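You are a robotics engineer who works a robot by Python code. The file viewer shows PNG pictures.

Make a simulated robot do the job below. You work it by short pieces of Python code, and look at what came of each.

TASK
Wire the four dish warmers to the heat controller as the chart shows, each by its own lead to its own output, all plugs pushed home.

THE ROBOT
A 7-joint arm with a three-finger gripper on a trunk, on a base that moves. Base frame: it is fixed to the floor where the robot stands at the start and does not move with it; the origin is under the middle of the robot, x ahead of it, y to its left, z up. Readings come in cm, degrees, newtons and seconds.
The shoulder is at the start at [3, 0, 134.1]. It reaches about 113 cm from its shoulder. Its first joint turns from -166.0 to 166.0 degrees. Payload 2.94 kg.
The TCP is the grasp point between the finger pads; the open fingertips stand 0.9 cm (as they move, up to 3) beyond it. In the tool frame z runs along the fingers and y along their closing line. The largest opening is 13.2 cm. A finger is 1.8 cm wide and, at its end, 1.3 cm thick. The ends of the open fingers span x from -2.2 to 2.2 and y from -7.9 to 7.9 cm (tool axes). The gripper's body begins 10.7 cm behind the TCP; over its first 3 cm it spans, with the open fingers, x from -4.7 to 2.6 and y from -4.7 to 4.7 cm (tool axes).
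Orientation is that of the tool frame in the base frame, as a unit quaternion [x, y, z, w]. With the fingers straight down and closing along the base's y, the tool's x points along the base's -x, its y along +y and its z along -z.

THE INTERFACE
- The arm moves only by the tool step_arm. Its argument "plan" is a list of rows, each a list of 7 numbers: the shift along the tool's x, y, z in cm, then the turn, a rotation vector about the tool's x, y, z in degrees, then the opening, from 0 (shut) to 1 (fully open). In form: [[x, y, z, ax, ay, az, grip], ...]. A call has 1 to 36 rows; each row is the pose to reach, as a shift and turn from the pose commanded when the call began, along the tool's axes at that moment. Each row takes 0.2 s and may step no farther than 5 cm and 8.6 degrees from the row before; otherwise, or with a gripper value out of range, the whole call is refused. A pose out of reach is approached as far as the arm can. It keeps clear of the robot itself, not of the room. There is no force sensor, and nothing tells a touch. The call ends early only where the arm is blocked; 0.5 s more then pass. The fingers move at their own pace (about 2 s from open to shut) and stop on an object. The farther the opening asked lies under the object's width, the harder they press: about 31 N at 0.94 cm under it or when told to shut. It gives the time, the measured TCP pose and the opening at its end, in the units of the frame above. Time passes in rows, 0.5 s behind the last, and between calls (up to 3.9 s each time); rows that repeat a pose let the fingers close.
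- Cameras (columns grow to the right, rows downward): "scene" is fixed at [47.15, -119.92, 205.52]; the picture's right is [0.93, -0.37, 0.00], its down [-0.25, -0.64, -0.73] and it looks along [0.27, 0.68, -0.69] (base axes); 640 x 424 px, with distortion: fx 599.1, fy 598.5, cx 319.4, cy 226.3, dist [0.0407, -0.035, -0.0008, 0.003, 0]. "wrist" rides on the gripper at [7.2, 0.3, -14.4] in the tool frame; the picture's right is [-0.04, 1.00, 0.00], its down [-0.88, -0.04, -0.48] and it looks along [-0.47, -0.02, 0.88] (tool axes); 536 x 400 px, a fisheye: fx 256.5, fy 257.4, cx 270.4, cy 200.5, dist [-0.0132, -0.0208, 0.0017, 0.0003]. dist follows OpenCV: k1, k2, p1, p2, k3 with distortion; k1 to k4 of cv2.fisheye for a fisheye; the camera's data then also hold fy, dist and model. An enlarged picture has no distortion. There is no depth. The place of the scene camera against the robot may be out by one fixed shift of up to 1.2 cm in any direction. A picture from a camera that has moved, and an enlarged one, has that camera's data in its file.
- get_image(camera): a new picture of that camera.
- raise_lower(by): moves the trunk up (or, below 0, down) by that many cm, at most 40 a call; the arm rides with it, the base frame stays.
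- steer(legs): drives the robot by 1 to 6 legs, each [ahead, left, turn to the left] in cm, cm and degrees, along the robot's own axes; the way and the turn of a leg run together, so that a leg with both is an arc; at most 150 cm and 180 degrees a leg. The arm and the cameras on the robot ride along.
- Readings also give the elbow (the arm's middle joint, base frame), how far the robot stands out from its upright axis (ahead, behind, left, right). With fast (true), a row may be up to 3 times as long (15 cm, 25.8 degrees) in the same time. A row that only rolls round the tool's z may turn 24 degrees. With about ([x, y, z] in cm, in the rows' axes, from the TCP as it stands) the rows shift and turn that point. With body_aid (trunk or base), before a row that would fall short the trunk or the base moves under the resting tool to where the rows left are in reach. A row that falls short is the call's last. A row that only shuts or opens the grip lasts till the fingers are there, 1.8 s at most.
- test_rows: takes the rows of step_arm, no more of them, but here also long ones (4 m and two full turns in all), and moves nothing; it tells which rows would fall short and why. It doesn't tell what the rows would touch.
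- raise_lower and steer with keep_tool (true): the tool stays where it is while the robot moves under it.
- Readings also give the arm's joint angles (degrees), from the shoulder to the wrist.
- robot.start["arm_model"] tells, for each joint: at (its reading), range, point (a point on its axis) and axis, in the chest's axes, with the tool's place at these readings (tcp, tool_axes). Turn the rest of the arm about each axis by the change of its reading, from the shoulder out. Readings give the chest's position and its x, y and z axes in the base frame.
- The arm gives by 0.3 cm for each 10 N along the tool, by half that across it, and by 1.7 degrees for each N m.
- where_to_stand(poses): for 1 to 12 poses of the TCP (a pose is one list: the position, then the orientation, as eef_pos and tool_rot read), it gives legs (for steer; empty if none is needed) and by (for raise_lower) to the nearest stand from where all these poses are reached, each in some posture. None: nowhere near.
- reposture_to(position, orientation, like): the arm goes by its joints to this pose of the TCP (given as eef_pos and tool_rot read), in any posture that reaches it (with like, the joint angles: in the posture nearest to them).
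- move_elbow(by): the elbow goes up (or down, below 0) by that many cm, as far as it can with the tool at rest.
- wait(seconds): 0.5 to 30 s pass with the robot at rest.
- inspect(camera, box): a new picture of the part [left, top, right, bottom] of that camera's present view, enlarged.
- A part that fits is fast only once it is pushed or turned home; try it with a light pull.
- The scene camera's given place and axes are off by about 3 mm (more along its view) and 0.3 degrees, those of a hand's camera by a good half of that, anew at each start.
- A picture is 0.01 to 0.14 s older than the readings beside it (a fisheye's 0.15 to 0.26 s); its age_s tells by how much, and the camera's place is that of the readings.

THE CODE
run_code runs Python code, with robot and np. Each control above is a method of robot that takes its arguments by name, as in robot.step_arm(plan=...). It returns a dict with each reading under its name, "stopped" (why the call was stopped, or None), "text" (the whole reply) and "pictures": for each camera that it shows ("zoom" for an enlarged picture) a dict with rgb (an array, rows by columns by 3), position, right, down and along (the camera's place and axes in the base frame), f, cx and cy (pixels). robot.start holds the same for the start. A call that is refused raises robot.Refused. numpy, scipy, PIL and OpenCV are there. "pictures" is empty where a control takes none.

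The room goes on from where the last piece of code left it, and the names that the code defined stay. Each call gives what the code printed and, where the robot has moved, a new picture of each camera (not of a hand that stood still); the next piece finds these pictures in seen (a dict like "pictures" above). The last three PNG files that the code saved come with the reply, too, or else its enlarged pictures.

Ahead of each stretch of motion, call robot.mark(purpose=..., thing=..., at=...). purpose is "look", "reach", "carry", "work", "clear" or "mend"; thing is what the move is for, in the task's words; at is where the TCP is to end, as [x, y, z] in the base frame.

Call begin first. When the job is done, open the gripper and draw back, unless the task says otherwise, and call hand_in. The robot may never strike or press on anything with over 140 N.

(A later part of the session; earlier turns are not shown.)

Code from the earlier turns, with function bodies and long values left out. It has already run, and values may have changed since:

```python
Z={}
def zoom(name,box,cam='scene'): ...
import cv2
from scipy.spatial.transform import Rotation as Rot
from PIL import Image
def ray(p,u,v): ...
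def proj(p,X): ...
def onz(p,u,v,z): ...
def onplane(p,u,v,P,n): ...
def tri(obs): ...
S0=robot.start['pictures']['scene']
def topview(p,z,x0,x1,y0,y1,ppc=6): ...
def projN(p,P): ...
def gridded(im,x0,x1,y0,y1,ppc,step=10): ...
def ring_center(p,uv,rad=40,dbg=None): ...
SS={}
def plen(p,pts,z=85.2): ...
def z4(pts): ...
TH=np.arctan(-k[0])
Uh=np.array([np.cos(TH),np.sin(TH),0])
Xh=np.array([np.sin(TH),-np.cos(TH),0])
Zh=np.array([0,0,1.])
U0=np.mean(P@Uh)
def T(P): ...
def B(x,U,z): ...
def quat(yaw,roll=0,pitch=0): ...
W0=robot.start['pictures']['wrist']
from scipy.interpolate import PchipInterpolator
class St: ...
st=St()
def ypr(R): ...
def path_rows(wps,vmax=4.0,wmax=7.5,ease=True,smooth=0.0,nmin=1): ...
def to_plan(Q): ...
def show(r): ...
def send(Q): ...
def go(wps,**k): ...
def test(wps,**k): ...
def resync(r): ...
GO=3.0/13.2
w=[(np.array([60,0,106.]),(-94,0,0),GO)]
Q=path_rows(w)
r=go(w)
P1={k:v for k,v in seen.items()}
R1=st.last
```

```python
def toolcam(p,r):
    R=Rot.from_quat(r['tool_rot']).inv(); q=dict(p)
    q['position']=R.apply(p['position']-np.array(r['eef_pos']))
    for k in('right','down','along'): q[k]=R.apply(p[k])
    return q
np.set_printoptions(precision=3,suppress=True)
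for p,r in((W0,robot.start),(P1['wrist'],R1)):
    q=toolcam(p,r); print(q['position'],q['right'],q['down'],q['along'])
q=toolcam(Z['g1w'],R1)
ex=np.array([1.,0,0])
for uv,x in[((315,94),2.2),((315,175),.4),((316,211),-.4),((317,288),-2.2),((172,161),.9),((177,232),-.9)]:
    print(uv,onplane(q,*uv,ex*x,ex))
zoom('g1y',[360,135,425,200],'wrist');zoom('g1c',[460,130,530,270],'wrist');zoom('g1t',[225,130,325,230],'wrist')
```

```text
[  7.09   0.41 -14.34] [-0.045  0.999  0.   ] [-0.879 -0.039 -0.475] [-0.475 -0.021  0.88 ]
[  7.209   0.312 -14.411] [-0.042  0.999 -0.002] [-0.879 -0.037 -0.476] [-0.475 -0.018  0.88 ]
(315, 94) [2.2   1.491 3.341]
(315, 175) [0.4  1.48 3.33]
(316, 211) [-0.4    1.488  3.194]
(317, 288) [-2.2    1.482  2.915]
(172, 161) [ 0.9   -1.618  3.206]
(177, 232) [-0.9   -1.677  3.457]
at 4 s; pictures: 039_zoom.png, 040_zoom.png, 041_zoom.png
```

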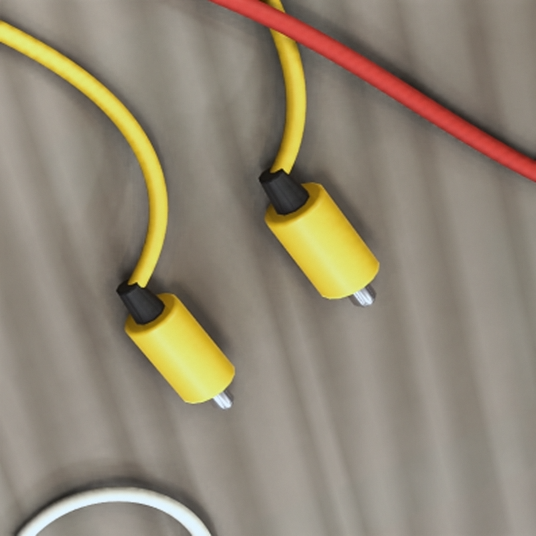

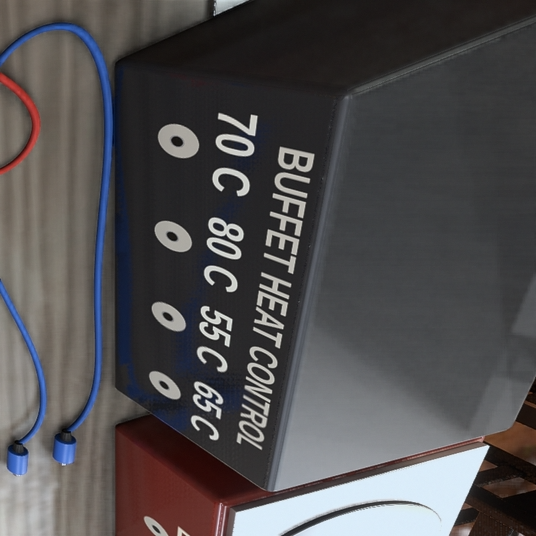

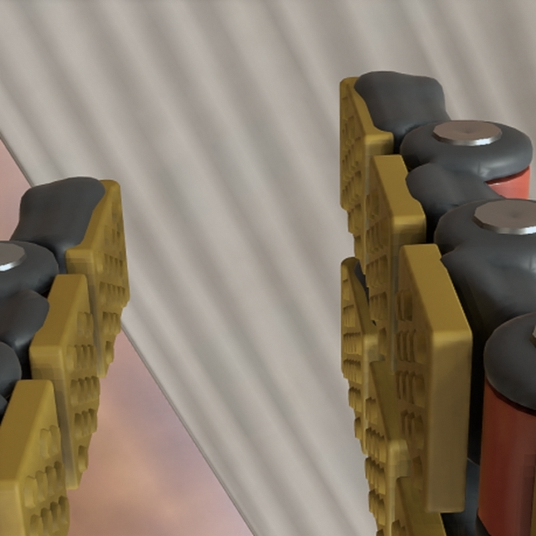

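```python
from scipy.optimize import least_squares
from scipy import ndimage as ndi
ANG=np.linspace(0,2*np.pi,32,endpoint=False);DIRS=np.stack([np.cos(ANG),np.sin(ANG)],1)
def colscore(im,col):
    im=im.astype(float);R,G,Bl=im[...,0],im[...,1],im[...,2];s=R+G+Bl+30
    if col=='r': return (R-G)/s
    if col=='y': return (G-Bl)/s
    if col=='b': return (Bl-R)/s
    if col=='w': return Bl/255
def body_support(p,uv,col,op=7,thr=None):
    sc=ndi.gaussian_filter(colscore(p['rgb'],col),0.7);u,v=int(uv[0]),int(uv[1])
    fg=np.median(sc[v-4:v+5,u-4:u+5]);bg=np.median(sc[max(v-90,0):v+90,max(u-90,0):u+90])
    m=sc>((fg+bg)/2 if thr is None else thr)
    m=ndi.binary_fill_holes(m) if False else m
    m=cv2.morphologyEx(m.astype(np.uint8),cv2.MORPH_OPEN,cv2.getStructuringElement(cv2.MORPH_ELLIPSE,(op,op)))
    lab,_=ndi.label(m); mm=lab==lab[v,u]; yy,xx=np.nonzero(mm); pts=np.stack([xx,yy],1)
    return (pts@DIRS.T).max(0)+0.3,mm
def cyl_pts(C,ax,L,r,e=0.07,n=24):
    ax=ax/np.linalg.norm(ax);a=np.cross(ax,[0,0,1.]) if abs(ax[2])<0.9 else np.cross(ax,[0,1.,0]);a/=np.linalg.norm(a);b=np.cross(ax,a)
    t=np.linspace(0,2*np.pi,n,endpoint=False);c=np.outer(np.cos(t),a)+np.outer(np.sin(t),b)
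    return np.vstack([C+ax*s*l+c*rr for s in(-1,1) for l,rr in((L/2,r-e),(L/2-e,r))])
def axv(yaw,pitch=0): y,p_=np.radians([yaw,pitch]); return np.array([np.cos(y)*np.cos(p_),np.sin(y)*np.cos(p_),np.sin(p_)])
obsP=[('R1','red',(135,144),'r','s'),('R2','red',(110,217),'r','s'),('Y1','yel',(260,259),'y','s'),('Y2','yel',(212,315),'y','s'),('B1','blue',(320,240),'b','s'),('B2','blue',(249,286),'b','s'),('W1','white',(266,322),'w','s'),('W2','white',(366,289),'w','s'),
('R1','g1r',(245,185),'r','w'),('R2','g1r',(200,362),'r','w'),('Y1','g1y',(325,245),'y','w'),('Y2','g1y',(185,352),'y','w'),('W1','w0',(85,213),'w','w'),('W2','w0',(85,264),'w','w')]
OP=[];tiles=[]
for n,z,uv,col,cam in obsP:
    h,mm=body_support(Z[z],uv,col,op=13 if col=='w' and cam=='s' else 7);OP.append((n,Z[z],h,cam))
    im=Z[z]['rgb'].copy();im[mm^ndi.binary_erosion(mm)]=[0,255,0];im=np.pad(im,((80,80),(80,80),(0,0)));tiles.append(im[uv[1]:uv[1]+160,uv[0]:uv[0]+160])
Image.fromarray(np.vstack([np.hstack(tiles[:7]),np.hstack(tiles[7:])])).save('seg.png')
OS=[(n,SS[n][0],SS[n][1],'s') for n in SS]
for n,uv in(('70',(178,141)),('80',(173,236)),('55',(169,316)),('65',(164,386))):
    c=ring_center(Z['g1c'],uv,26);print(n,c[:3]);OS.append((n,Z['g1c'],c[0],'w'))
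for n,uv in(('SOUP',(437,367)),('RICE',(263,409))):
    c=ring_center(Z['wr'],uv,16);print(n,c[:3]);OS.append((n,Z['wr'],c[0],'w'))
p=zoom('g1rice',[455,30,495,70],'wrist')
Image.fromarray(np.vstack([np.hstack(tiles[:7]),np.hstack(tiles[7:])])).save('seg.png');Image.fromarray(p['rgb']).save('rice.png')
```

```text
70 (array([178.061, 140.601]), (30.706348419189453, 42.19420623779297), 0.99844197760087)
80 (array([172.855, 235.978]), (24.637924194335938, 40.395442962646484), 0.9984964762446665)
55 (array([168.231, 316.132]), (19.784982681274414, 38.78819274902344), 0.9971244628893945)
65 (array([164.341, 384.682]), (16.293682098388672, 37.658416748046875), 0.9960245891064654)
SOUP (array([437.457, 367.452]), (11.507537841796875, 25.857662200927734), 0.9927192288303531)
RICE (array([262.799, 408.215]), (11.720309257507324, 19.99796485900879), 0.9832496970800367)
at 4 s; pictures: seg.png, rice.png
```

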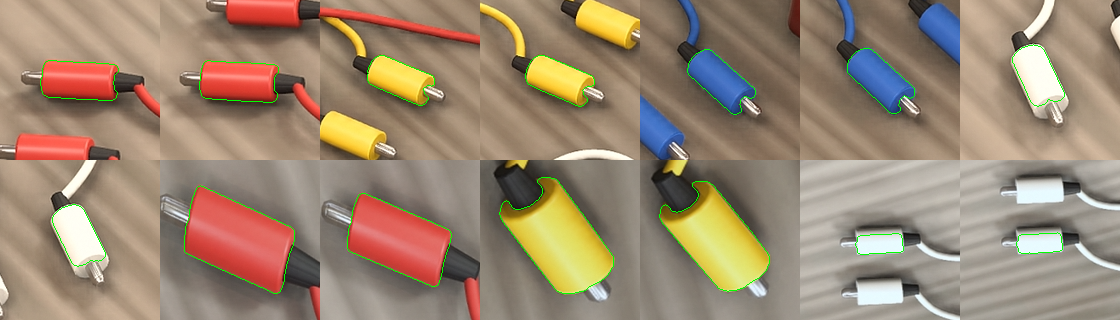

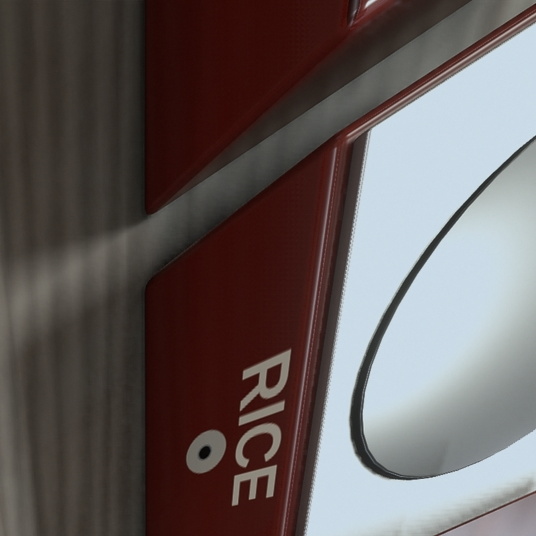

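```python
c=ring_center(Z['g1rice'],(206,452),32);print(c[:3]);OS.append(('RICE',Z['g1rice'],c[0],'w'))
def camM(p): return np.stack([p['right'],p['down'],p['along']],1)
def corr(p,d):
    """shift (camera axes) and turn (deg, camera axes)"""
    M=camM(p);q=dict(p);q['position']=p['position']+M@d[:3];M2=M@Rot.from_rotvec(d[3:],degrees=True).as_matrix()
    q['right'],q['down'],q['along']=M2.T;return q
PN=['R1','R2','Y1','Y2','B1','B2','W1','W2'];SN=list(SS)
P0=np.array([[61,17.4,154.8],[59.2,13.7,155],[81.1,-5.2,-50.8],[78,-7.7,-50],[106.7,-34.1,-73],[103,-35.2,-73],[72.3,-31.5,-89],[76.4,-31.4,-88]])
def unpack(x):
    return dict(ds=x[:6],dw=x[6:12],zp=x[12],L=x[13],r=x[14],th=x[15],U0=x[16],zs=x[17],sx=x[18:26],P=x[26:50].reshape(8,3))
def sockpos(m,i):
    t=np.radians(m['th']);return np.array([np.cos(t),np.sin(t),0])*m['U0']+np.array([np.sin(t),-np.cos(t),0])*m['sx'][i]+Zh*m['zs']
def resid(x,det=False):
    m=unpack(x);out=[m['ds'][:3]/0.8,m['ds'][3:]/0.3,m['dw'][:3]/0.13,m['dw'][3:]/0.13];D=[]
    for n,p,h,cam in OP:
        q=corr(p,m['ds'] if cam=='s' else m['dw']);k=m['P'][PN.index(n)];C=np.array([k[0],k[1],m['zp']])
        uv=projN(q,cyl_pts(C,axv(k[2]),m['L'],m['r']));e=((uv@DIRS.T).max(0)-h)*((C-q['position'])@q['along'])/q['f']
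        out.append(e/(0.15 if n[0]!='W' else 0.4));D.append((n,cam,e.mean().round(3),e.std().round(3)))
    for n,p,c,cam in OS:
        q=corr(p,m['ds'] if cam=='s' else m['dw']);C=sockpos(m,SN.index(n));e=(proj(q,C)-c)*((C-q['position'])@q['along'])/q['f']
        out.append(e/0.04);D.append((n,cam,e))
    return D if det else np.concatenate(out)
x0=np.r_[np.zeros(12),85.6,2.6,.78,21.2,91.6,89,[-2.4,20.8,40,47,54,61.3,80.5,103.4],P0.ravel()]
sol=least_squares(resid,x0,loss='soft_l1');M=unpack(sol.x);print(M);[print(d) for d in resid(sol.x,True)]
print(np.sqrt(np.diag(np.linalg.inv(sol.jac.T@sol.jac)))[:20])
```

```text
(array([205.671, 451.172]), (32.58052444458008, 47.66673278808594), 0.9985825002131447)
{'ds': array([ 0.119,  0.534,  0.202, -0.207, -0.063, -0.284]), 'dw': array([ 0.14 , -0.012, -0.02 , -0.015,  0.043, -0.009]), 'zp': np.float64(85.49220355661777), 'L': np.float64(2.6588569862895253), 'r': np.float64(0.6990260271766348), 'th': np.float64(21.6772395441416), 'U0': np.float64(90.04216159180706), 'zs': np.float64(89.01101648839756), 'sx': array([ -0.365,  22.221,  41.353,  48.414,  55.452,  62.5  ,  81.617,
       104.27 ]), 'P': array([[ 60.401,  15.529, 154.144],
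       [ 58.642,  11.897, 154.104],
       [ 80.564,  -6.785, -51.352],
       [ 77.507,  -9.242, -51.154],
       [106.192, -35.235, -74.392],
       [102.423, -36.274, -74.494],
       [ 71.981, -32.645, -88.274],
       [ 76.049, -32.559, -88.186]])}
('R1', 's', np.float64(0.011), np.float64(0.011))
('R2', 's', np.float64(-0.003), np.float64(0.014))
('Y1', 's', np.float64(-0.03), np.float64(0.02))
('Y2', 's', np.float64(-0.033), np.float64(0.021))
('B1', 's', np.float64(-0.003), np.float64(0.017))
('B2', 's', np.float64(0.006), np.float64(0.021))
('W1', 's', np.float64(0.155), np.float64(0.077))
('W2', 's', np.float64(0.138), np.float64(0.071))
('R1', 'w', np.float64(-0.002), np.float64(0.01))
('R2', 'w', np.float64(-0.003), np.float64(0.01))
('Y1', 'w', np.float64(-0.012), np.float64(0.019))
('Y2', 'w', np.float64(-0.009), np.float64(0.018))
('W1', 'w', np.float64(0.149), np.float64(0.079))
('W2', 'w', np.float64(0.154), np.float64(0.067))
('SOUP', 's', array([0.014, 0.006]))
('RICE', 's', array([-0.015, -0.021]))
('70', 's', array([-0.004,  0.006]))
('80', 's', array([-0.002,  0.005]))
('55', 's', array([-0.002,  0.008]))
('65', 's', array([0.002, 0.003]))
('EGG', 's', array([ 0.003, -0.004]))
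('FISH', 's', array([ 0.001, -0.002]))
('70', 'w', array([-0.002,  0.   ]))
('80', 'w', array([-0.01 , -0.002]))
('55', 'w', array([-0.001, -0.004]))
('65', 'w', array([ 0.003, -0.004]))
('SOUP', 'w', array([ 0.004, -0.029]))
('RICE', 'w', array([-0.007,  0.054]))
('RICE', 'w', array([0.009, 0.003]))
[0.401 0.413 0.575 0.145 0.141 0.118 0.109 0.121 0.127 0.07  0.091 0.109
 0.203 0.038 0.015 0.126 0.175 0.2   0.205 0.146]
at 4 s; pictures: none, as the robot has not moved
```

```python
np.set_printoptions(precision=2,suppress=True)
def setframe(M):
    global TH,Uh,Xh,U0,SK
    TH=np.radians(M['th']);Uh=np.array([np.cos(TH),np.sin(TH),0]);Xh=np.array([np.sin(TH),-np.cos(TH),0]);U0=M['U0']
    SK={n:sockpos(M,i) for i,n in enumerate(SN)}
setframe(M)
Sc=corr(S0,M['ds']);print('edge',[T(onz(Sc,*q,84.8)) for q in [(114,202),(335,423)]])
for i,n in enumerate(PN): print(n,T([*M['P'][i,:2],M['zp']]))
goal=B(73,-75.5,0)[:2];th=np.radians(21.7)
d=goal/ (np.sin(th/2)/(th/2));c,s=np.cos(-th/2),np.sin(-th/2);leg=[c*d[0]-s*d[1],s*d[0]+c*d[1],21.7];print(goal,leg)
robot.mark(purpose='reach',thing='blue lead',at=[float(a) for a in B(73,-15.5,106)])
r=robot.steer(legs=[[float(a) for a in leg]]);print(r['text']);resync(r);show(r)
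```

```text
edge [array([-12.96, -42.15,  84.8 ]), array([ 84.46, -43.67,  84.8 ])]
R1 [  7.88 -28.18  85.49]
R2 [ 10.61 -31.15  85.49]
Y1 [ 36.06 -17.68  85.49]
Y2 [ 37.22 -21.43  85.49]
B1 [71.97 -4.37 85.49]
B2 [71.54 -8.26 85.49]
W1 [ 56.92 -35.21  85.49]
W2 [ 58.35 -31.4   85.49]
[ 40.48 -62.47] [np.float64(28.164236370007025), np.float64(-69.38267577172633), 21.7]
time: 8.8
eef_pos: [97.45, -42.54, 106.15]
tool_rot: [0.597, 0.802, 0.0, 0.0]
gripper_width: 3.03
joint angles: [0.0, 22.9, 30.7, 91.2, 0.2, 35.0, 93.7]
elbow: [71.22, -52.43, 164.64]
trunk travel left (down, up): [-40.4, 13.6]
robot x, y, heading: [41.51, -63.66, 20.6]
stands out: [65.3, 29.7, 27.4, 27.0]
chest position: [41.95, -63.34, 134.01]
chest axes: [[0.9361, 0.3516, -0.0054], [-0.3516, 0.9361, -0.0008], [0.0048, 0.0026, 1.0]]
t 8.8 pos [97.45, -42.54, 106.15] T [ 75.53 -15.2  106.15] ypr [-73.33   0.     0.  ] w 3.03 stopped None 
  joints [0.0, 22.9, 30.7, 91.2, 0.2, 35.0, 93.7] err [0. 0. 0.]
at 9 s; pictures: scene, wrist
```

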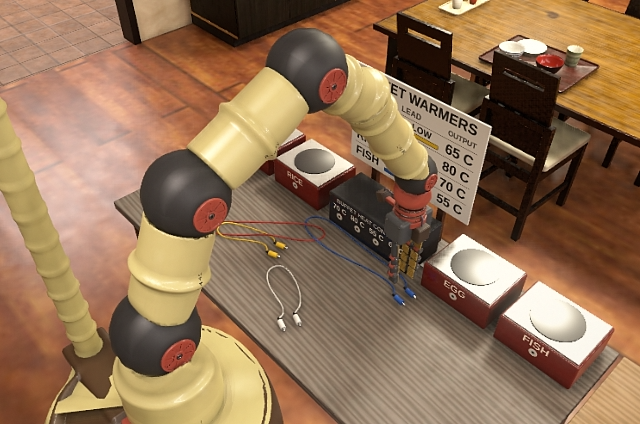

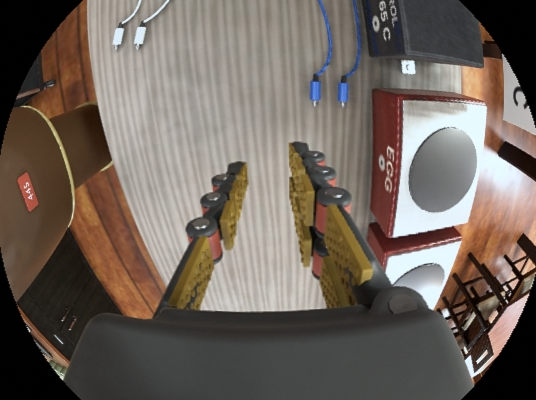

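```python
P2=dict(seen);R2=st.last
def zat(name,P,half=25,cam='wrist',base=None):
    b=base or (seen[cam] if cam in seen else None);u,v=proj(b,P);W,H=(536,400) if cam=='wrist' else (640,424)
    hw=half;hh=half if cam=='wrist' else half*424/640
    u=np.clip(u,hw,W-hw);v=np.clip(v,hh,H-hh)
    return zoom(name,[int(u-hw),int(v-hh),int(u+hw),int(v+hh)],cam)
def cw(p): return corr(p,M['dw'])
def cs(p): return corr(p,M['ds'])
def plugC(n): k=M['P'][PN.index(n)];return np.array([k[0],k[1],M['zp']])
def overlay(p,pts,col=(0,255,0),im=None):
    im=p['rgb'].copy() if im is None else im
    for q in pts:
        uv=proj(p,q); cv2.circle(im,(int(round(uv[0]*8)),int(round(uv[1]*8))),12,col,-1,cv2.LINE_AA,3)
    return im
a=zat('2b',(plugC('B1')+plugC('B2'))/2,35);b=zat('2e',SK['EGG'],30);c=zat('265',SK['65'],30);d=zat('2w',plugC('W1'),35)
ims=[overlay(cw(a),[plugC('B1'),plugC('B2')]),overlay(cw(b),[SK['EGG']]),overlay(cw(c),[SK['65'],SK['55']]),overlay(cw(d),[plugC('W1'),plugC('W2')])]
Image.fromarray(np.vstack([np.hstack(ims[:2]),np.hstack(ims[2:])])).save('o.png')
q=toolcam(P2['wrist'],R2); print(q['position'],q['right'],q['down'],q['along'])
```

```text
[  7.25   0.43 -14.33] [-0.04  1.    0.  ] [-0.88 -0.04 -0.48] [-0.47 -0.02  0.88]
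at 9 s; pictures: o.png
```

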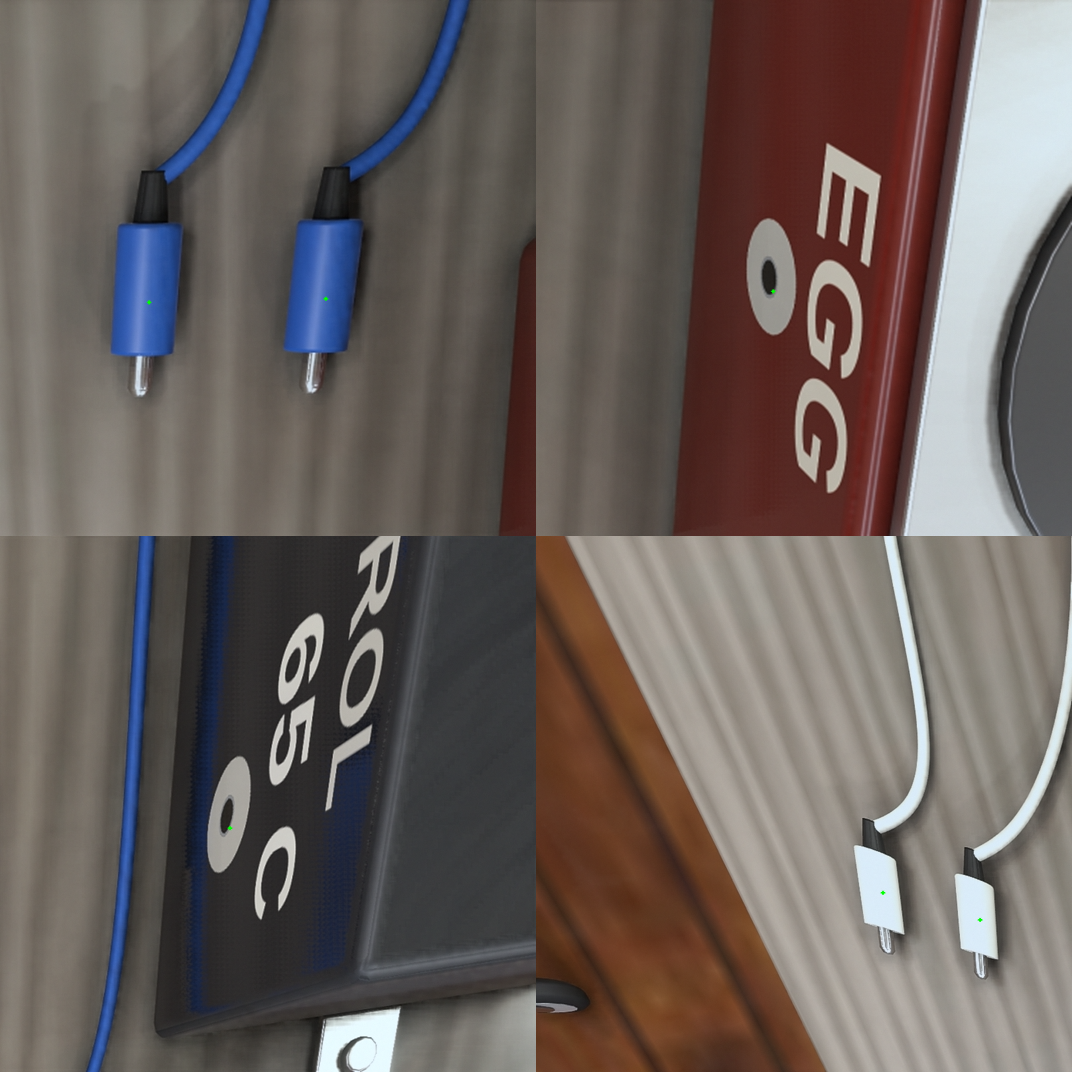

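```python
def addplug(n,p,col,uv=None,cam='w',op=15,thr=None):
    uv=proj(cw(p),plugC(n)) if uv is None else uv
    h,mm=body_support(p,uv,col,op=op,thr=thr);OP.append((n,p,h,cam));return mm
def addsock(n,p,rad=70,uv=None):
    uv=proj(cw(p),SK[n]) if uv is None else uv
    c=ring_center(p,uv,rad);print(n,c[:3]);OS.append((n,p,c[0],'w'));OSc.append((n,p,c[3]))
OSc=[]
OP=[o for o in OP if not(o[0][0]=='W')]
for n,z,uv,thr in(('W1','white',(266,322),.62),('W2','white',(366,289),.62)): 
    h,mm=body_support(Z[z],uv,'w',op=15,thr=thr);OP.append((n,Z[z],h,'s'))
addplug('B1',Z['2b'],'b');addplug('B2',Z['2b'],'b');addplug('W1',Z['2w'],'w');addplug('W2',Z['2w'],'w')
addsock('EGG',Z['2e'],75);addsock('65',Z['265'],75)
def refit(v=True):
    global sol,M
    sol=least_squares(resid,sol.x,loss='soft_l1');M=unpack(sol.x);setframe(M)
    if v:
        print({k:np.round(a,3) for k,a in M.items() if k!='P'});print('sd',np.sqrt(np.diag(np.linalg.inv(sol.jac.T@sol.jac)))[:18]);print([(d[0],d[1],np.round(d[2:],2).ravel().tolist()) for d in resid(sol.x,True)])
refit();print(M['P'])
```

```text
EGG (array([234.85, 276.28]), (47.418785095214844, 114.83103942871094), 0.9996236416266372)
65 (array([228.45, 278.07]), (35.714900970458984, 116.66319274902344), 0.9998620977360403)
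{'ds': array([ 0.08,  0.53,  0.81, -0.2 , -0.09, -0.33]), 'dw': array([ 0.18,  0.06,  0.01, -0.07,  0.01, -0.09]), 'zp': np.float64(85.617), 'L': np.float64(2.631), 'r': np.float64(0.698), 'th': np.float64(21.736), 'U0': np.float64(89.843), 'zs': np.float64(89.118), 'sx': array([ -0.13,  22.35,  41.4 ,  48.43,  55.44,  62.44,  81.47, 104.04])}
sd [0.38 0.38 0.25 0.13 0.12 0.07 0.06 0.12 0.12 0.07 0.07 0.07 0.15 0.03
 0.01 0.04 0.06 0.15]
[('R1', 's', [0.01, 0.01]), ('R2', 's', [-0.01, 0.01]), ('Y1', 's', [-0.03, 0.02]), ('Y2', 's', [-0.04, 0.02]), ('B1', 's', [-0.01, 0.02]), ('B2', 's', [0.0, 0.02]), ('R1', 'w', [-0.01, 0.01]), ('R2', 'w', [-0.01, 0.01]), ('Y1', 'w', [-0.02, 0.02]), ('Y2', 'w', [-0.01, 0.02]), ('W1', 's', [0.1, 0.09]), ('W2', 's', [0.09, 0.1]), ('B1', 'w', [0.03, 0.01]), ('B2', 'w', [0.02, 0.01]), ('W1', 'w', [0.12, 0.08]), ('W2', 'w', [0.11, 0.07]), ('SOUP', 's', [0.02, 0.01]), ('RICE', 's', [-0.01, -0.02]), ('70', 's', [-0.0, 0.01]), ('80', 's', [0.0, 0.0]), ('55', 's', [0.0, 0.01]), ('65', 's', [-0.0, -0.01]), ('EGG', 's', [-0.01, -0.02]), ('FISH', 's', [0.0, -0.01]), ('70', 'w', [-0.0, -0.0]), ('80', 'w', [-0.01, -0.0]), ('55', 'w', [-0.0, -0.01]), ('65', 'w', [0.0, -0.02]), ('SOUP', 'w', [0.01, -0.02]), ('RICE', 'w', [0.0, 0.03]), ('RICE', 'w', [0.01, 0.01]), ('EGG', 'w', [-0.0, 0.02]), ('65', 'w', [-0.0, 0.01])]
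[[ 60.38  15.39 154.15]
 [ 58.63  11.77 154.12]
 [ 80.48  -6.82 -51.28]
 [ 77.44  -9.27 -51.07]
 [106.01 -35.12 -74.11]
 [102.27 -36.16 -74.39]
 [ 71.92 -32.7  -92.86]
 [ 75.97 -32.6  -92.62]]
at 9 s; pictures: none, as the robot has not moved
```

```python
C=plugC('B1');yaw=M['P'][PN.index('B1'),2];XG=1.08
tgt=C-XG*axv(yaw);tgt[2]=92.3
robot.mark(purpose='reach',thing='blue lead plug',at=[float(tgt[0]),float(tgt[1]),88.1])
r=go([(tgt+[0,0,5]-Uh*0.8,(yaw,0,0),GO),(tgt,(yaw,0,0),GO)],vmax=3.5)
```

```text
t 10.8 pos [105.75, -33.82, 92.17] T [70.58 -4.14 92.17] ypr [-73.65  -0.07  -0.09] w 3.03 stopped None 
  joints [-4.3, 48.5, 27.1, 68.0, 0.1, 36.1, 98.5] err [ 0.03  0.27 -0.13]
at 11 s; pictures: scene, wrist
```

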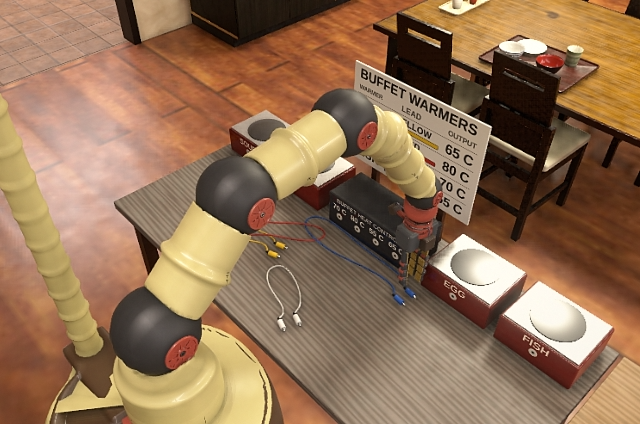

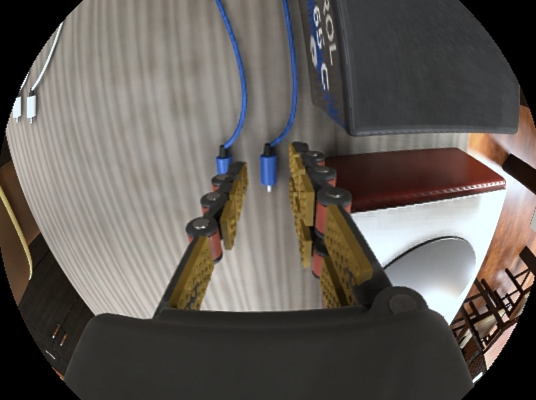

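```python
P3=dict(seen);R3=st.last
# mount of the wrist camera in the tool frame, averaged over readings
mounts=[toolcam(p,r) for p,r in((W0,robot.start),(P1['wrist'],R1),(P2['wrist'],R2),(P3['wrist'],R3))]
def setmount():
    global MP,MR
    MP=np.mean([q['position'] for q in mounts],0);MR=Rot.from_matrix([camM(q) for q in mounts]).mean()
setmount();print(MP,MR.as_matrix().T.round(4),[q['position'] for q in mounts])
def toolpose(p):
    R=Rot.from_matrix(camM(p))*MR.inv();return p['position']-R.apply(MP),R
def intool(p):
    q=dict(p);q['position']=MP.copy();q['right'],q['down'],q['along']=MR.as_matrix().T;return cw(q)
tp,tR=toolpose(P3['wrist']);print(tp,ypr(tR),st.p)
a=zoom('3b',[225,125,325,225],'wrist');mm=addplug('B1',a,'b',op=19)
b=zat('365',SK['65'],35);addsock('65',b,130)
c=zat('3s',np.array([105.7,-34,89]),53,'scene',cs(P3['scene']))
refit()
print('plug in tool',tR.inv().apply(plugC('B1')-tp),M['P'][4])
im=overlay(cw(a),[plugC('B1')]);im[mm^ndi.binary_erosion(mm)]=[0,255,0];Image.fromarray(im).save('o.png')
tips=[tp+tR.apply([x,y,3.0]) for x,y in((2.2,1.5),(.4,1.5),(-.4,1.5),(-2.2,1.5),(.9,-1.5),(-.9,-1.5))]
Image.fromarray(overlay(cs(c),tips)).save('o2.png');Image.fromarray(overlay(cw(a),tips)).save('o3.png')
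```

```text
[  7.17   0.35 -14.42] [[-0.04  1.    0.  ]
 [-0.88 -0.04 -0.47]
 [-0.47 -0.02  0.88]] [array([  7.09,   0.41, -14.34]), array([  7.21,   0.31, -14.41]), array([  7.25,   0.43, -14.33]), array([  7.13,   0.26, -14.61])]
[105.65 -33.87  92.35] [-73.77  -0.02  -0.09] [105.72 -34.09  92.3 ]
65 (array([232.35, 287.1 ]), (29.32366371154785, 214.00445556640625), 0.9992526478070581)
{'ds': array([-0.01,  0.56,  0.62, -0.2 , -0.06, -0.34]), 'dw': array([ 0.13,  0.19,  0.04,  0.  ,  0.03, -0.14]), 'zp': np.float64(85.618), 'L': np.float64(2.632), 'r': np.float64(0.698), 'th': np.float64(21.742), 'U0': np.float64(89.802), 'zs': np.float64(89.106), 'sx': array([ -0.09,  22.39,  41.45,  48.48,  55.49,  62.49,  81.56, 104.14])}
sd [0.36 0.37 0.26 0.13 0.12 0.06 0.05 0.14 0.13 0.07 0.06 0.07 0.16 0.03
 0.01 0.04 0.06 0.17]
[('R1', 's', [0.01, 0.02]), ('R2', 's', [-0.01, 0.01]), ('Y1', 's', [-0.04, 0.02]), ('Y2', 's', [-0.04, 0.02]), ('B1', 's', [-0.01, 0.02]), ('B2', 's', [0.0, 0.02]), ('R1', 'w', [-0.01, 0.01]), ('R2', 'w', [-0.01, 0.01]), ('Y1', 'w', [-0.02, 0.02]), ('Y2', 'w', [-0.01, 0.02]), ('W1', 's', [0.1, 0.1]), ('W2', 's', [0.09, 0.1]), ('B1', 'w', [0.03, 0.01]), ('B2', 'w', [0.02, 0.01]), ('W1', 'w', [0.12, 0.08]), ('W2', 'w', [0.11, 0.07]), ('B1', 'w', [0.01, 0.03]), ('SOUP', 's', [0.03, 0.01]), ('RICE', 's', [-0.01, -0.02]), ('70', 's', [0.0, 0.01]), ('80', 's', [0.0, 0.0]), ('55', 's', [0.0, 0.01]), ('65', 's', [-0.02, -0.01]), ('EGG', 's', [-0.0, -0.01]), ('FISH', 's', [0.0, -0.01]), ('70', 'w', [-0.01, -0.01]), ('80', 'w', [-0.01, -0.01]), ('55', 'w', [-0.0, -0.0]), ('65', 'w', [0.0, -0.02]), ('SOUP', 'w', [0.01, -0.02]), ('RICE', 'w', [-0.0, 0.03]), ('RICE', 'w', [0.0, 0.0]), ('EGG', 'w', [-0.0, 0.01]), ('65', 'w', [0.01, -0.01]), ('65', 'w', [-0.01, 0.12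])]
plug in tool [-1.37 -0.04  6.73] [105.99 -35.21 -74.6 ]
at 11 s; pictures: o.png, o2.png, o3.png
```

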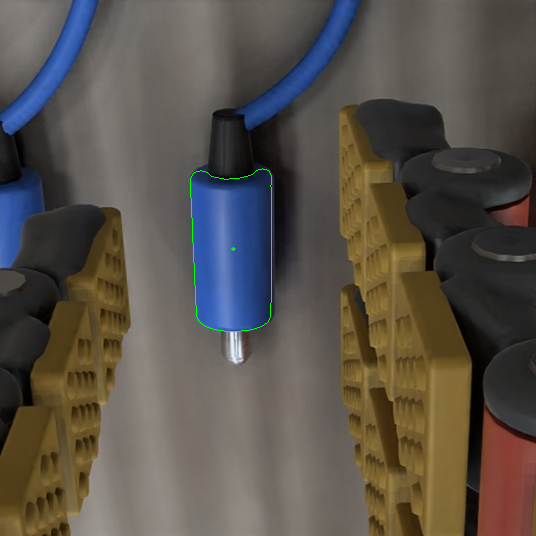

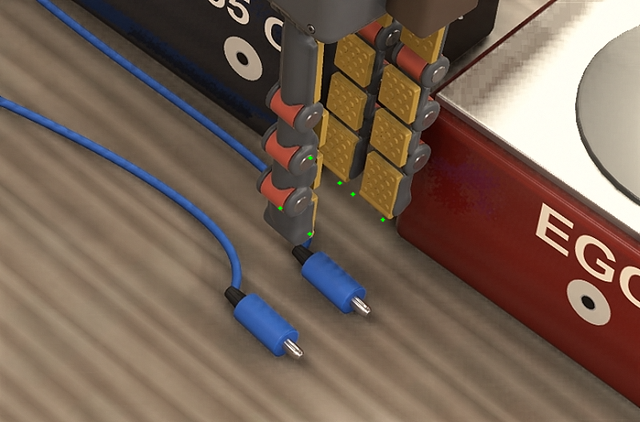

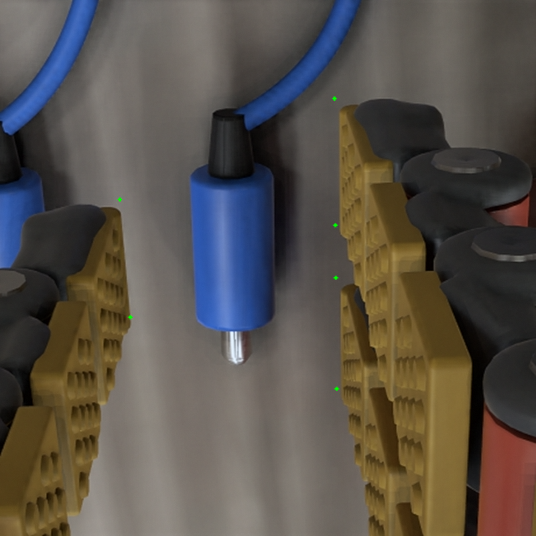

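```python
q=intool(a)
for z in(2.8,2.95):
    print(z,[onz(q,*uv,z) for uv in((341,105),(342,286),(343,392),(119,209),(130,320))])
for uvw,uvs in(((343,392),(386,217)),((342,286),(359,192))):
    X,e=tri([(cw(a),*uvw),(cs(c),*uvs)]);print(tR.inv().apply(X-tp),e)
X,e=tri([(cw(a),130,320),(cs(c),314,233)]);print(tR.inv().apply(X-tp),e)
# rings: use full outline for close views
RR=1.11
def ring_pts(C,R=RR,n=48):
    t=np.linspace(0,2*np.pi,n,endpoint=False);return C+R*(np.outer(np.cos(t),Xh)+np.outer(np.sin(t),Zh))
def debias(p,C):
    e=cv2.fitEllipse(projN(p,ring_pts(C)).astype(np.float32));return np.array(e[0])-proj(p,C),e[1]
for i,(n,p,cc,cam) in enumerate(OS):
    b_,ax=debias(cw(p) if cam=='w' else cs(p),SK[n]);print(n,cam,b_,np.round(ax,1));OS[i]=(n,p,cc-b_,cam)
def addsock(n,p,rad=70,uv=None):
    uv=proj(cw(p),SK[n]) if uv is None else uv
    c=ring_center(p,uv,rad);b_,ax=debias(cw(p),SK[n]);print(n,c[:3],'model',uv,ax);OS.append((n,p,c[0]-b_,'w'))
refit();print('plug in tool',tR.inv().apply(plugC('B1')-tp),M['P'][4])
q=intool(a)
for z in(2.8,2.95):
    print(z,[onz(q,*uv,z) for uv in((341,105),(342,286),(343,392),(119,209),(130,320))])
```

```text
2.8 [array([2.16, 1.58, 2.8 ]), array([-0.45,  1.58,  2.8 ]), array([-2.16,  1.59,  2.8 ]), array([ 0.83, -1.5 ,  2.8 ]), array([-0.86, -1.48,  2.8 ])]
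2.95 [array([2.11, 1.59, 2.95]), array([-0.52,  1.59,  2.95]), array([-2.24,  1.6 ,  2.95]), array([ 0.77, -1.51,  2.95]), array([-0.93, -1.5 ,  2.95])]
[-2.24  1.62  2.91] [0.02676968664399535, 0.02676968664397576]
[-0.53  1.64  2.89] [0.06618403588421874, 0.06618403588421926]
[-0.99 -1.44  2.95] [0.08221717114259695, 0.08221717114259437]
SOUP s [ 0.03 -0.04] [19.3 42.2]
RICE s [ 0.05 -0.04] [22.2 44.6]
70 s [ 0.06 -0.04] [24.9 47. ]
80 s [ 0.07 -0.04] [26.  48.1]
55 s [ 0.07 -0.04] [27.1 49.2]
65 s [ 0.08 -0.03] [28.3 50.6]
EGG s [ 0.11 -0.03] [31.6 55.2]
FISH s [ 0.15 -0.02] [35.6 62.9]
70 w [ 0.64 -0.09] [31.7 42.7]
80 w [0.53 0.02] [25.3 41.1]
55 w [0.45 0.08] [20.5 39.6]
65 w [0.38 0.12] [16.9 38.3]
SOUP w [0.18 0.11] [12.6 26.6]
RICE w [0.11 0.1 ] [13.1 20.7]
RICE w [ 0.84 -0.68] [33.4 48.8]
EGG w [ 0.8 -0.3] [ 48.9 117.4]
65 w [ 0.97 -1.82] [ 36.9 118.9]
65 w [ 0.86 -4.42] [ 31.2 214.5]
{'ds': array([ 0.05,  0.46,  0.67, -0.24, -0.08, -0.32]), 'dw': array([ 0.13,  0.17,  0.04,  0.01,  0.03, -0.12]), 'zp': np.float64(85.594), 'L': np.float64(2.633), 'r': np.float64(0.698), 'th': np.float64(21.744), 'U0': np.float64(89.797), 'zs': np.float64(89.079), 'sx': array([ -0.08,  22.41,  41.45,  48.48,  55.49,  62.5 ,  81.55, 104.13])}
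sd [0.37 0.37 0.26 0.13 0.12 0.06 0.05 0.13 0.13 0.07 0.06 0.07 0.16 0.03
 0.01 0.04 0.06 0.16]
[('R1', 's', [0.01, 0.02]), ('R2', 's', [-0.01, 0.01]), ('Y1', 's', [-0.03, 0.02]), ('Y2', 's', [-0.04, 0.02]), ('B1', 's', [-0.01, 0.02]), ('B2', 's', [0.0, 0.02]), ('R1', 'w', [-0.01, 0.01]), ('R2', 'w', [-0.01, 0.01]), ('Y1', 'w', [-0.02, 0.02]), ('Y2', 'w', [-0.01, 0.02]), ('W1', 's', [0.1, 0.1]), ('W2', 's', [0.09, 0.1]), ('B1', 'w', [0.03, 0.01]), ('B2', 'w', [0.02, 0.01]), ('W1', 'w', [0.12, 0.08]), ('W2', 'w', [0.11, 0.07]), ('B1', 'w', [0.01, 0.03]), ('SOUP', 's', [0.02, 0.01]), ('RICE', 's', [-0.01, -0.02]), ('70', 's', [-0.0, 0.01]), ('80', 's', [0.0, 0.01]), ('55', 's', [-0.0, 0.01]), ('65', 's', [-0.01, -0.01]), ('EGG', 's', [-0.0, -0.01]), ('FISH', 's', [0.0, -0.01]), ('70', 'w', [-0.01, -0.0]), ('80', 'w', [-0.01, -0.01]), ('55', 'w', [-0.0, -0.01]), ('65', 'w', [0.0, -0.01]), ('SOUP', 'w', [0.01, -0.02]), ('RICE', 'w', [-0.0, 0.03]), ('RICE', 'w', [0.01, 0.0]), ('EGG', 'w', [-0.0, 0.01]), ('65', 'w', [0.01, -0.02]), ('65', 'w', [-0.01, 0.1])]
plug in tool [-1.35 -0.04  6.76] [105.99 -35.19 -74.61]
2.8 [array([2.18, 1.58, 2.8 ]), array([-0.43,  1.58,  2.8 ]), array([-2.14,  1.59,  2.8 ]), array([ 0.85, -1.49,  2.8 ]), array([-0.84, -1.48,  2.8 ])]
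2.95 [array([2.14, 1.59, 2.95]), array([-0.49,  1.59,  2.95]), array([-2.22,  1.6 ,  2.95]), array([ 0.8 , -1.51,  2.95]), array([-0.9 , -1.5 ,  2.95])]
at 11 s; pictures: none, as the robot has not moved
```

```python
def fit_on_plane(p,h,z,x0):
    q=cw(p)
    def f(x):
        C=np.array([x[0],x[1],z]);return ((projN(q,cyl_pts(C,axv(x[2]),M['L'],M['r']))@DIRS.T).max(0)-h)
    s=least_squares(f,x0,loss='soft_l1',f_scale=2);return np.array([s.x[0],s.x[1],z]),s.x[2],s.fun
C,yw,e=fit_on_plane(a,OP[-1][2],M['zp'],M['P'][4]);print(C,yw,e.std(),tR.inv().apply(C-tp))
GP=np.array([-1.08,0.05,2.42])   # wanted place of the body's middle in the tool frame
def grasp_target(C,yw,p):
    tp,tR=toolpose(p);yw=yw+360*round((st.yaw-yw)/360);Rg=quat(yw)
    want=C-Rg.apply(GP);dy=(yw-ypr(tR)[0]+180)%360-180
    return st.p+(want-tp),st.yaw+dy
tg,ty=grasp_target(C,-74.4,a);print(tg,ty)
r=go([(tg,(ty,0,0),GO)],vmax=2.0)
a4=zoom('4b',[225,135,325,235],'wrist');c4=zat('4s',np.array([105.7,-34,87]),53,'scene',cs(P3['scene']))
```

```text
[105.97 -35.17  85.59] -75.44822794517322 1.2225215755439554 [-1.33 -0.05  6.76]
[105.69 -34.36  87.96] -74.7372128045774
t 11.9 pos [105.9, -34.22, 87.86] T [71.02 -4.11 87.86] ypr [-74.79   0.23   0.11] w 3.03 stopped None 
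  joints [-3.9, 53.0, 27.6, 65.3, 0.6, 33.8, 98.8] err [ 0.21  0.14 -0.1 ]
at 12 s; pictures: scene, wrist, 055_zoom.png, 056_zoom.png
```

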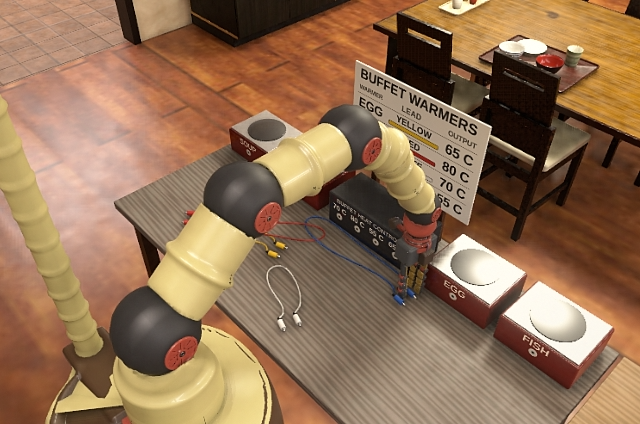

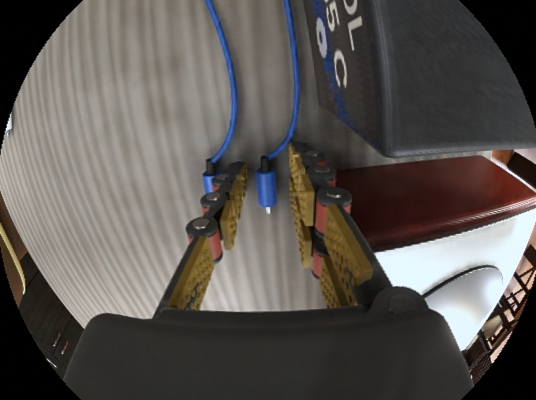

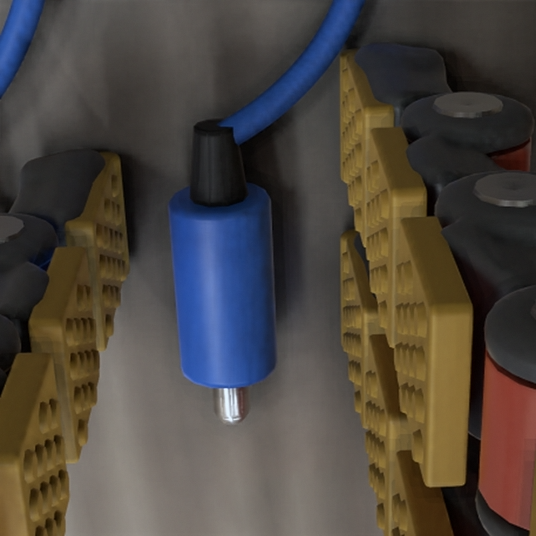

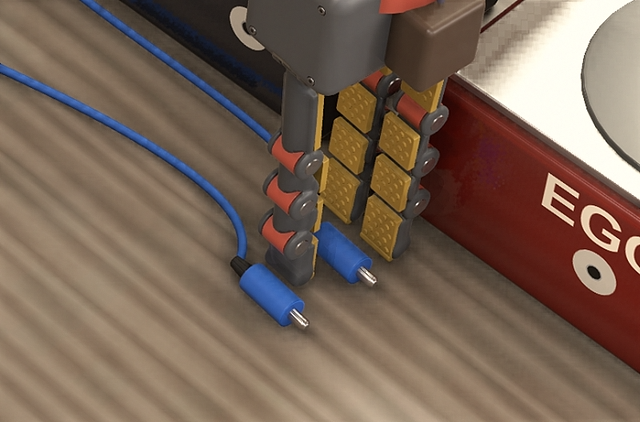

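```python
def sil(q,C,ax,L,r,step=4):
    uv=projN(q,cyl_pts(C,ax,L,r,e=0.06,n=72)).astype(np.float32);h=cv2.convexHull(uv)[:,0,:].astype(float)
    h=np.vstack([h,h[:1]]);s=np.r_[0,np.cumsum(np.linalg.norm(np.diff(h,axis=0),axis=1))];t=np.arange(0,s[-1],step)
    P=np.stack([np.interp(t,s,h[:,0]),np.interp(t,s,h[:,1])],1);tg=np.roll(P,-1,0)-np.roll(P,1,0);n=np.stack([tg[:,1],-tg[:,0]],1);n/=np.linalg.norm(n,axis=1)[:,None]
    n*=np.sign(((P-P.mean(0))*n).sum(1))[:,None];return P,n
def edges(img,P,n,w,col):
    im=ndi.gaussian_filter(img.astype(float),(0.8,0.8,0));ts=np.arange(-w,w+.01,0.5)
    X=P[:,None,:]+n[:,None,:]*ts[None,:,None]
    V=np.stack([ndi.map_coordinates(im[...,k],[X[...,1],X[...,0]],order=1,mode='nearest') for k in range(3)],-1)
    g=np.linalg.norm(np.gradient(V,axis=1),axis=-1)*np.exp(-0.5*(ts/w)**2)[None];i=g.argmax(1);return P+n*ts[i][:,None],g.max(1)
def edgefit(q,img,par,x0,col=None,ws=(10,6,4,3),prior=None,keep=None):
    """par(x)->C,ax,L,r in the frame of q"""
    x=np.array(x0,float)
    for w in ws:
        P,n=sil(q,*par(x));E,g=edges(img,P,n,w,col);ok=g>1.0
        if keep is not None: ok&=keep(P,n)
        E,nn=E[ok],n[ok];h=(E*nn).sum(1)
        def f(x):
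            uv=projN(q,cyl_pts(*par(x),e=0.06,n=72));e=(uv@nn.T).max(0)-h
            return e if prior is None else np.r_[e,prior(x)]
        s=least_squares(f,x,loss='cauchy',f_scale=1.0);x=s.x
    im=img.copy();P,_=sil(q,*par(x),step=5)
    for pt in E: cv2.circle(im,(int(pt[0]),int(pt[1])),1,(255,0,255),-1)
    for pt in P: cv2.circle(im,(int(round(pt[0])),int(round(pt[1]))),1,(0,255,0),-1)
    return x,np.median(abs(s.fun)),im
tp4,tR4=toolpose(a4);Ct=tR4.inv().apply(plugC('B1')-tp4);print(Ct,tp4,ypr(tR4),st.p)
def tax(yw,pt): return np.array([-np.cos(np.radians(yw))*np.cos(np.radians(pt)),np.sin(np.radians(yw))*np.cos(np.radians(pt)),-np.sin(np.radians(pt))])
np.set_printoptions(precision=3,suppress=True)
x,e,im=edgefit(intool(a4),a4['rgb'],lambda x:(np.array([x[0],x[1],Ct[2]]),tax(x[2],0),x[3],x[4]),[Ct[0],Ct[1],0,2.63,.7]);print(x,e)
x3,e,im3=edgefit(intool(a),a['rgb'],lambda x:(np.array([x[0],x[1],6.76]),tax(x[2],0),x[3],x[4]),[-1.33,0,0,2.63,.7]);print(x3,e)
p=Z['2b'];C=plugC('B1');x2,e,im2=edgefit(cw(p),p['rgb'],lambda x:(np.array([x[0],x[1],C[2]]),axv(x[2]),x[3],x[4]),[C[0],C[1],-74.4,2.63,.7]);print(x2,e)
Image.fromarray(np.hstack([im,im3,im2])).save('o.png')
```

```text
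[-0.97 -0.12  2.43] [105.85 -34.23  88.02] [-74.79   0.19  -0.07] [105.69 -34.36  87.96]
[-1.003 -0.124  0.254  2.64   0.702] 0.400446290396701
[-1.31  -0.036 -1.379  2.649  0.7  ] 0.14806050008931493
[106.005 -35.183 -74.653   2.59    0.686] 0.09411313114247832
at 12 s; pictures: o.png
```

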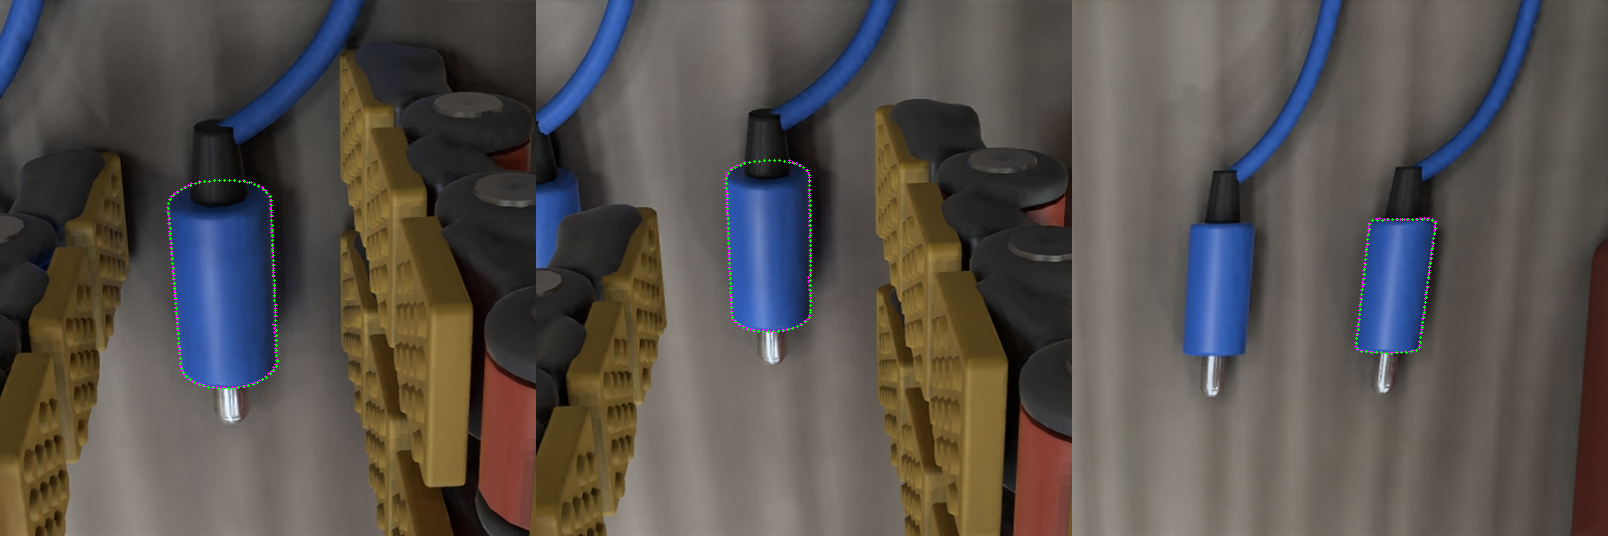

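```python
np.set_printoptions(precision=2,suppress=True)
def row(p,yaw,g,pitch=0,roll=0): return np.r_[p,yaw,pitch,roll,g]
tg=st.p+st.R.apply([0.1,-0.15,0])
r=send(np.array([row(tg,st.yaw,GO*0.85),row(tg,st.yaw,0)]))
a5=zoom('5b',[225,135,325,235],'wrist');c5=zat('5s',np.array([105.7,-34,87]),53,'scene',cs(P3['scene']))
```

```text
t 13.0 pos [105.4, -34.28, 87.91] T [70.89 -4.6  87.91] ypr [-74.89  -0.07  -0.09] w 1.35 stopped None 
  joints [-4.2, 52.6, 27.9, 65.8, 0.1, 33.4, 99.5] err [-0.12  0.02 -0.05]
at 13 s; pictures: scene, wrist, 059_zoom.png, 060_zoom.png
```

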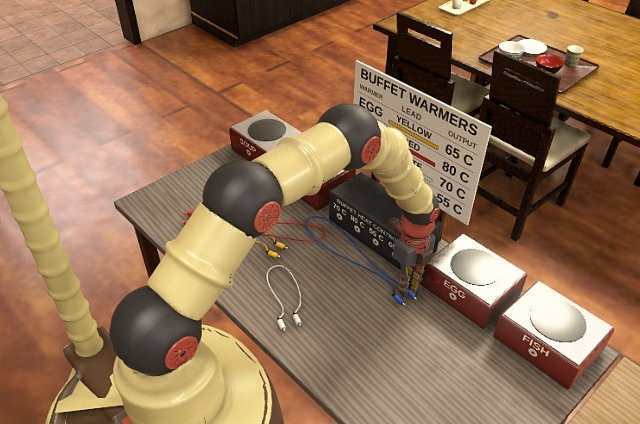

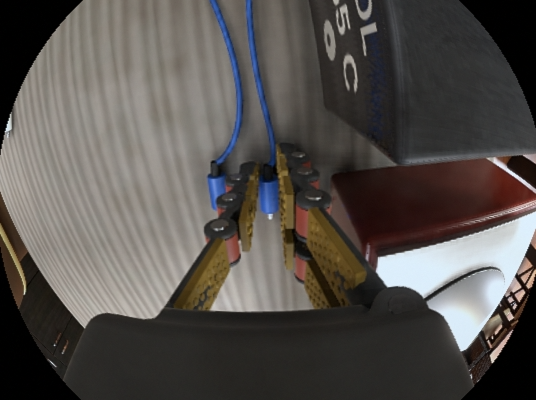

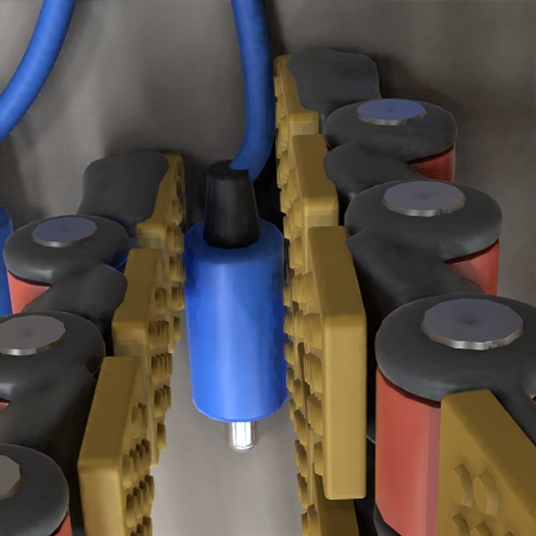

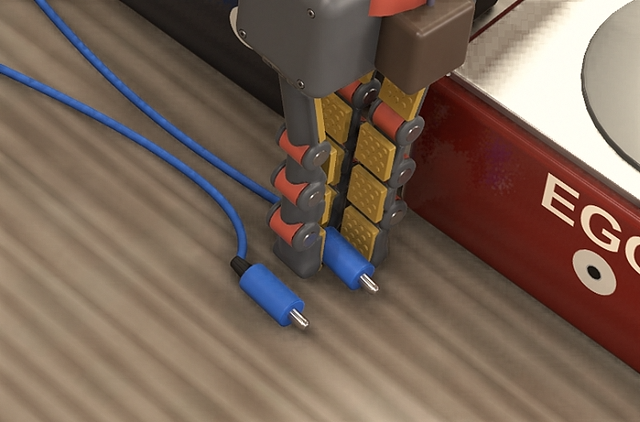

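```python
np.set_printoptions(precision=3,suppress=True)
PL,PR=2.64,0.70
def inhand(p,x0=(-1.3,0.05,2.42,0,0),zs=0.08,ps=2.0,z0=2.42):
    q=intool(p)
    x,e,im=edgefit(q,p['rgb'],lambda x:(x[:3],tax(x[3],x[4]),PL,PR),x0,ws=(20,12,6,4,3),prior=lambda x:np.array([(x[2]-z0)/zs,x[4]/ps]))
    return x,e,im
x,e,im=inhand(a5,(-1.5,0.05,2.42,0,0));print(x,e)
tp5,tR5=toolpose(a5);print(tp5,ypr(tR5),st.p,'plug base',tp5+tR5.apply(x[:3]),'was',plugC('B1'))
# pin length from the earlier top view
p=Z['2b'];C=np.array([x2[0],x2[1],M['zp']]);ax=axv(x2[2])
print('pin',(onz(cw(p),310,392,M['zp'])-C)@ax-PL/2,'boot',(onz(cw(p),337,168,M['zp'])-C)@ax+PL/2)
tipT=x[:3]+tax(x[3],x[4])*(PL/2+1.0)
im=overlay(intool(a5),[tipT],im=im)
im2=overlay(cs(c5),[tp5+tR5.apply(v) for v in (tipT,x[:3]+tax(x[3],x[4])*PL/2)])
Image.fromarray(im).save('o.png');Image.fromarray(cv2.resize(im2[180:340,220:440],None,fx=3,fy=3,interpolation=cv2.INTER_CUBIC)).save('o2.png')
```

```text
[-1.525  0.019  2.357 -0.562  0.691] 0.5173795796746674
[105.384 -34.137  87.824] [-74.787  -0.05   -0.045] [105.519 -34.302  87.963] plug base [105.8   -35.606  85.468] was [105.986 -35.189  85.594]
pin 0.8708718120878605 boot -0.9610475776369085
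at 13 s; pictures: o.png, o2.png
```

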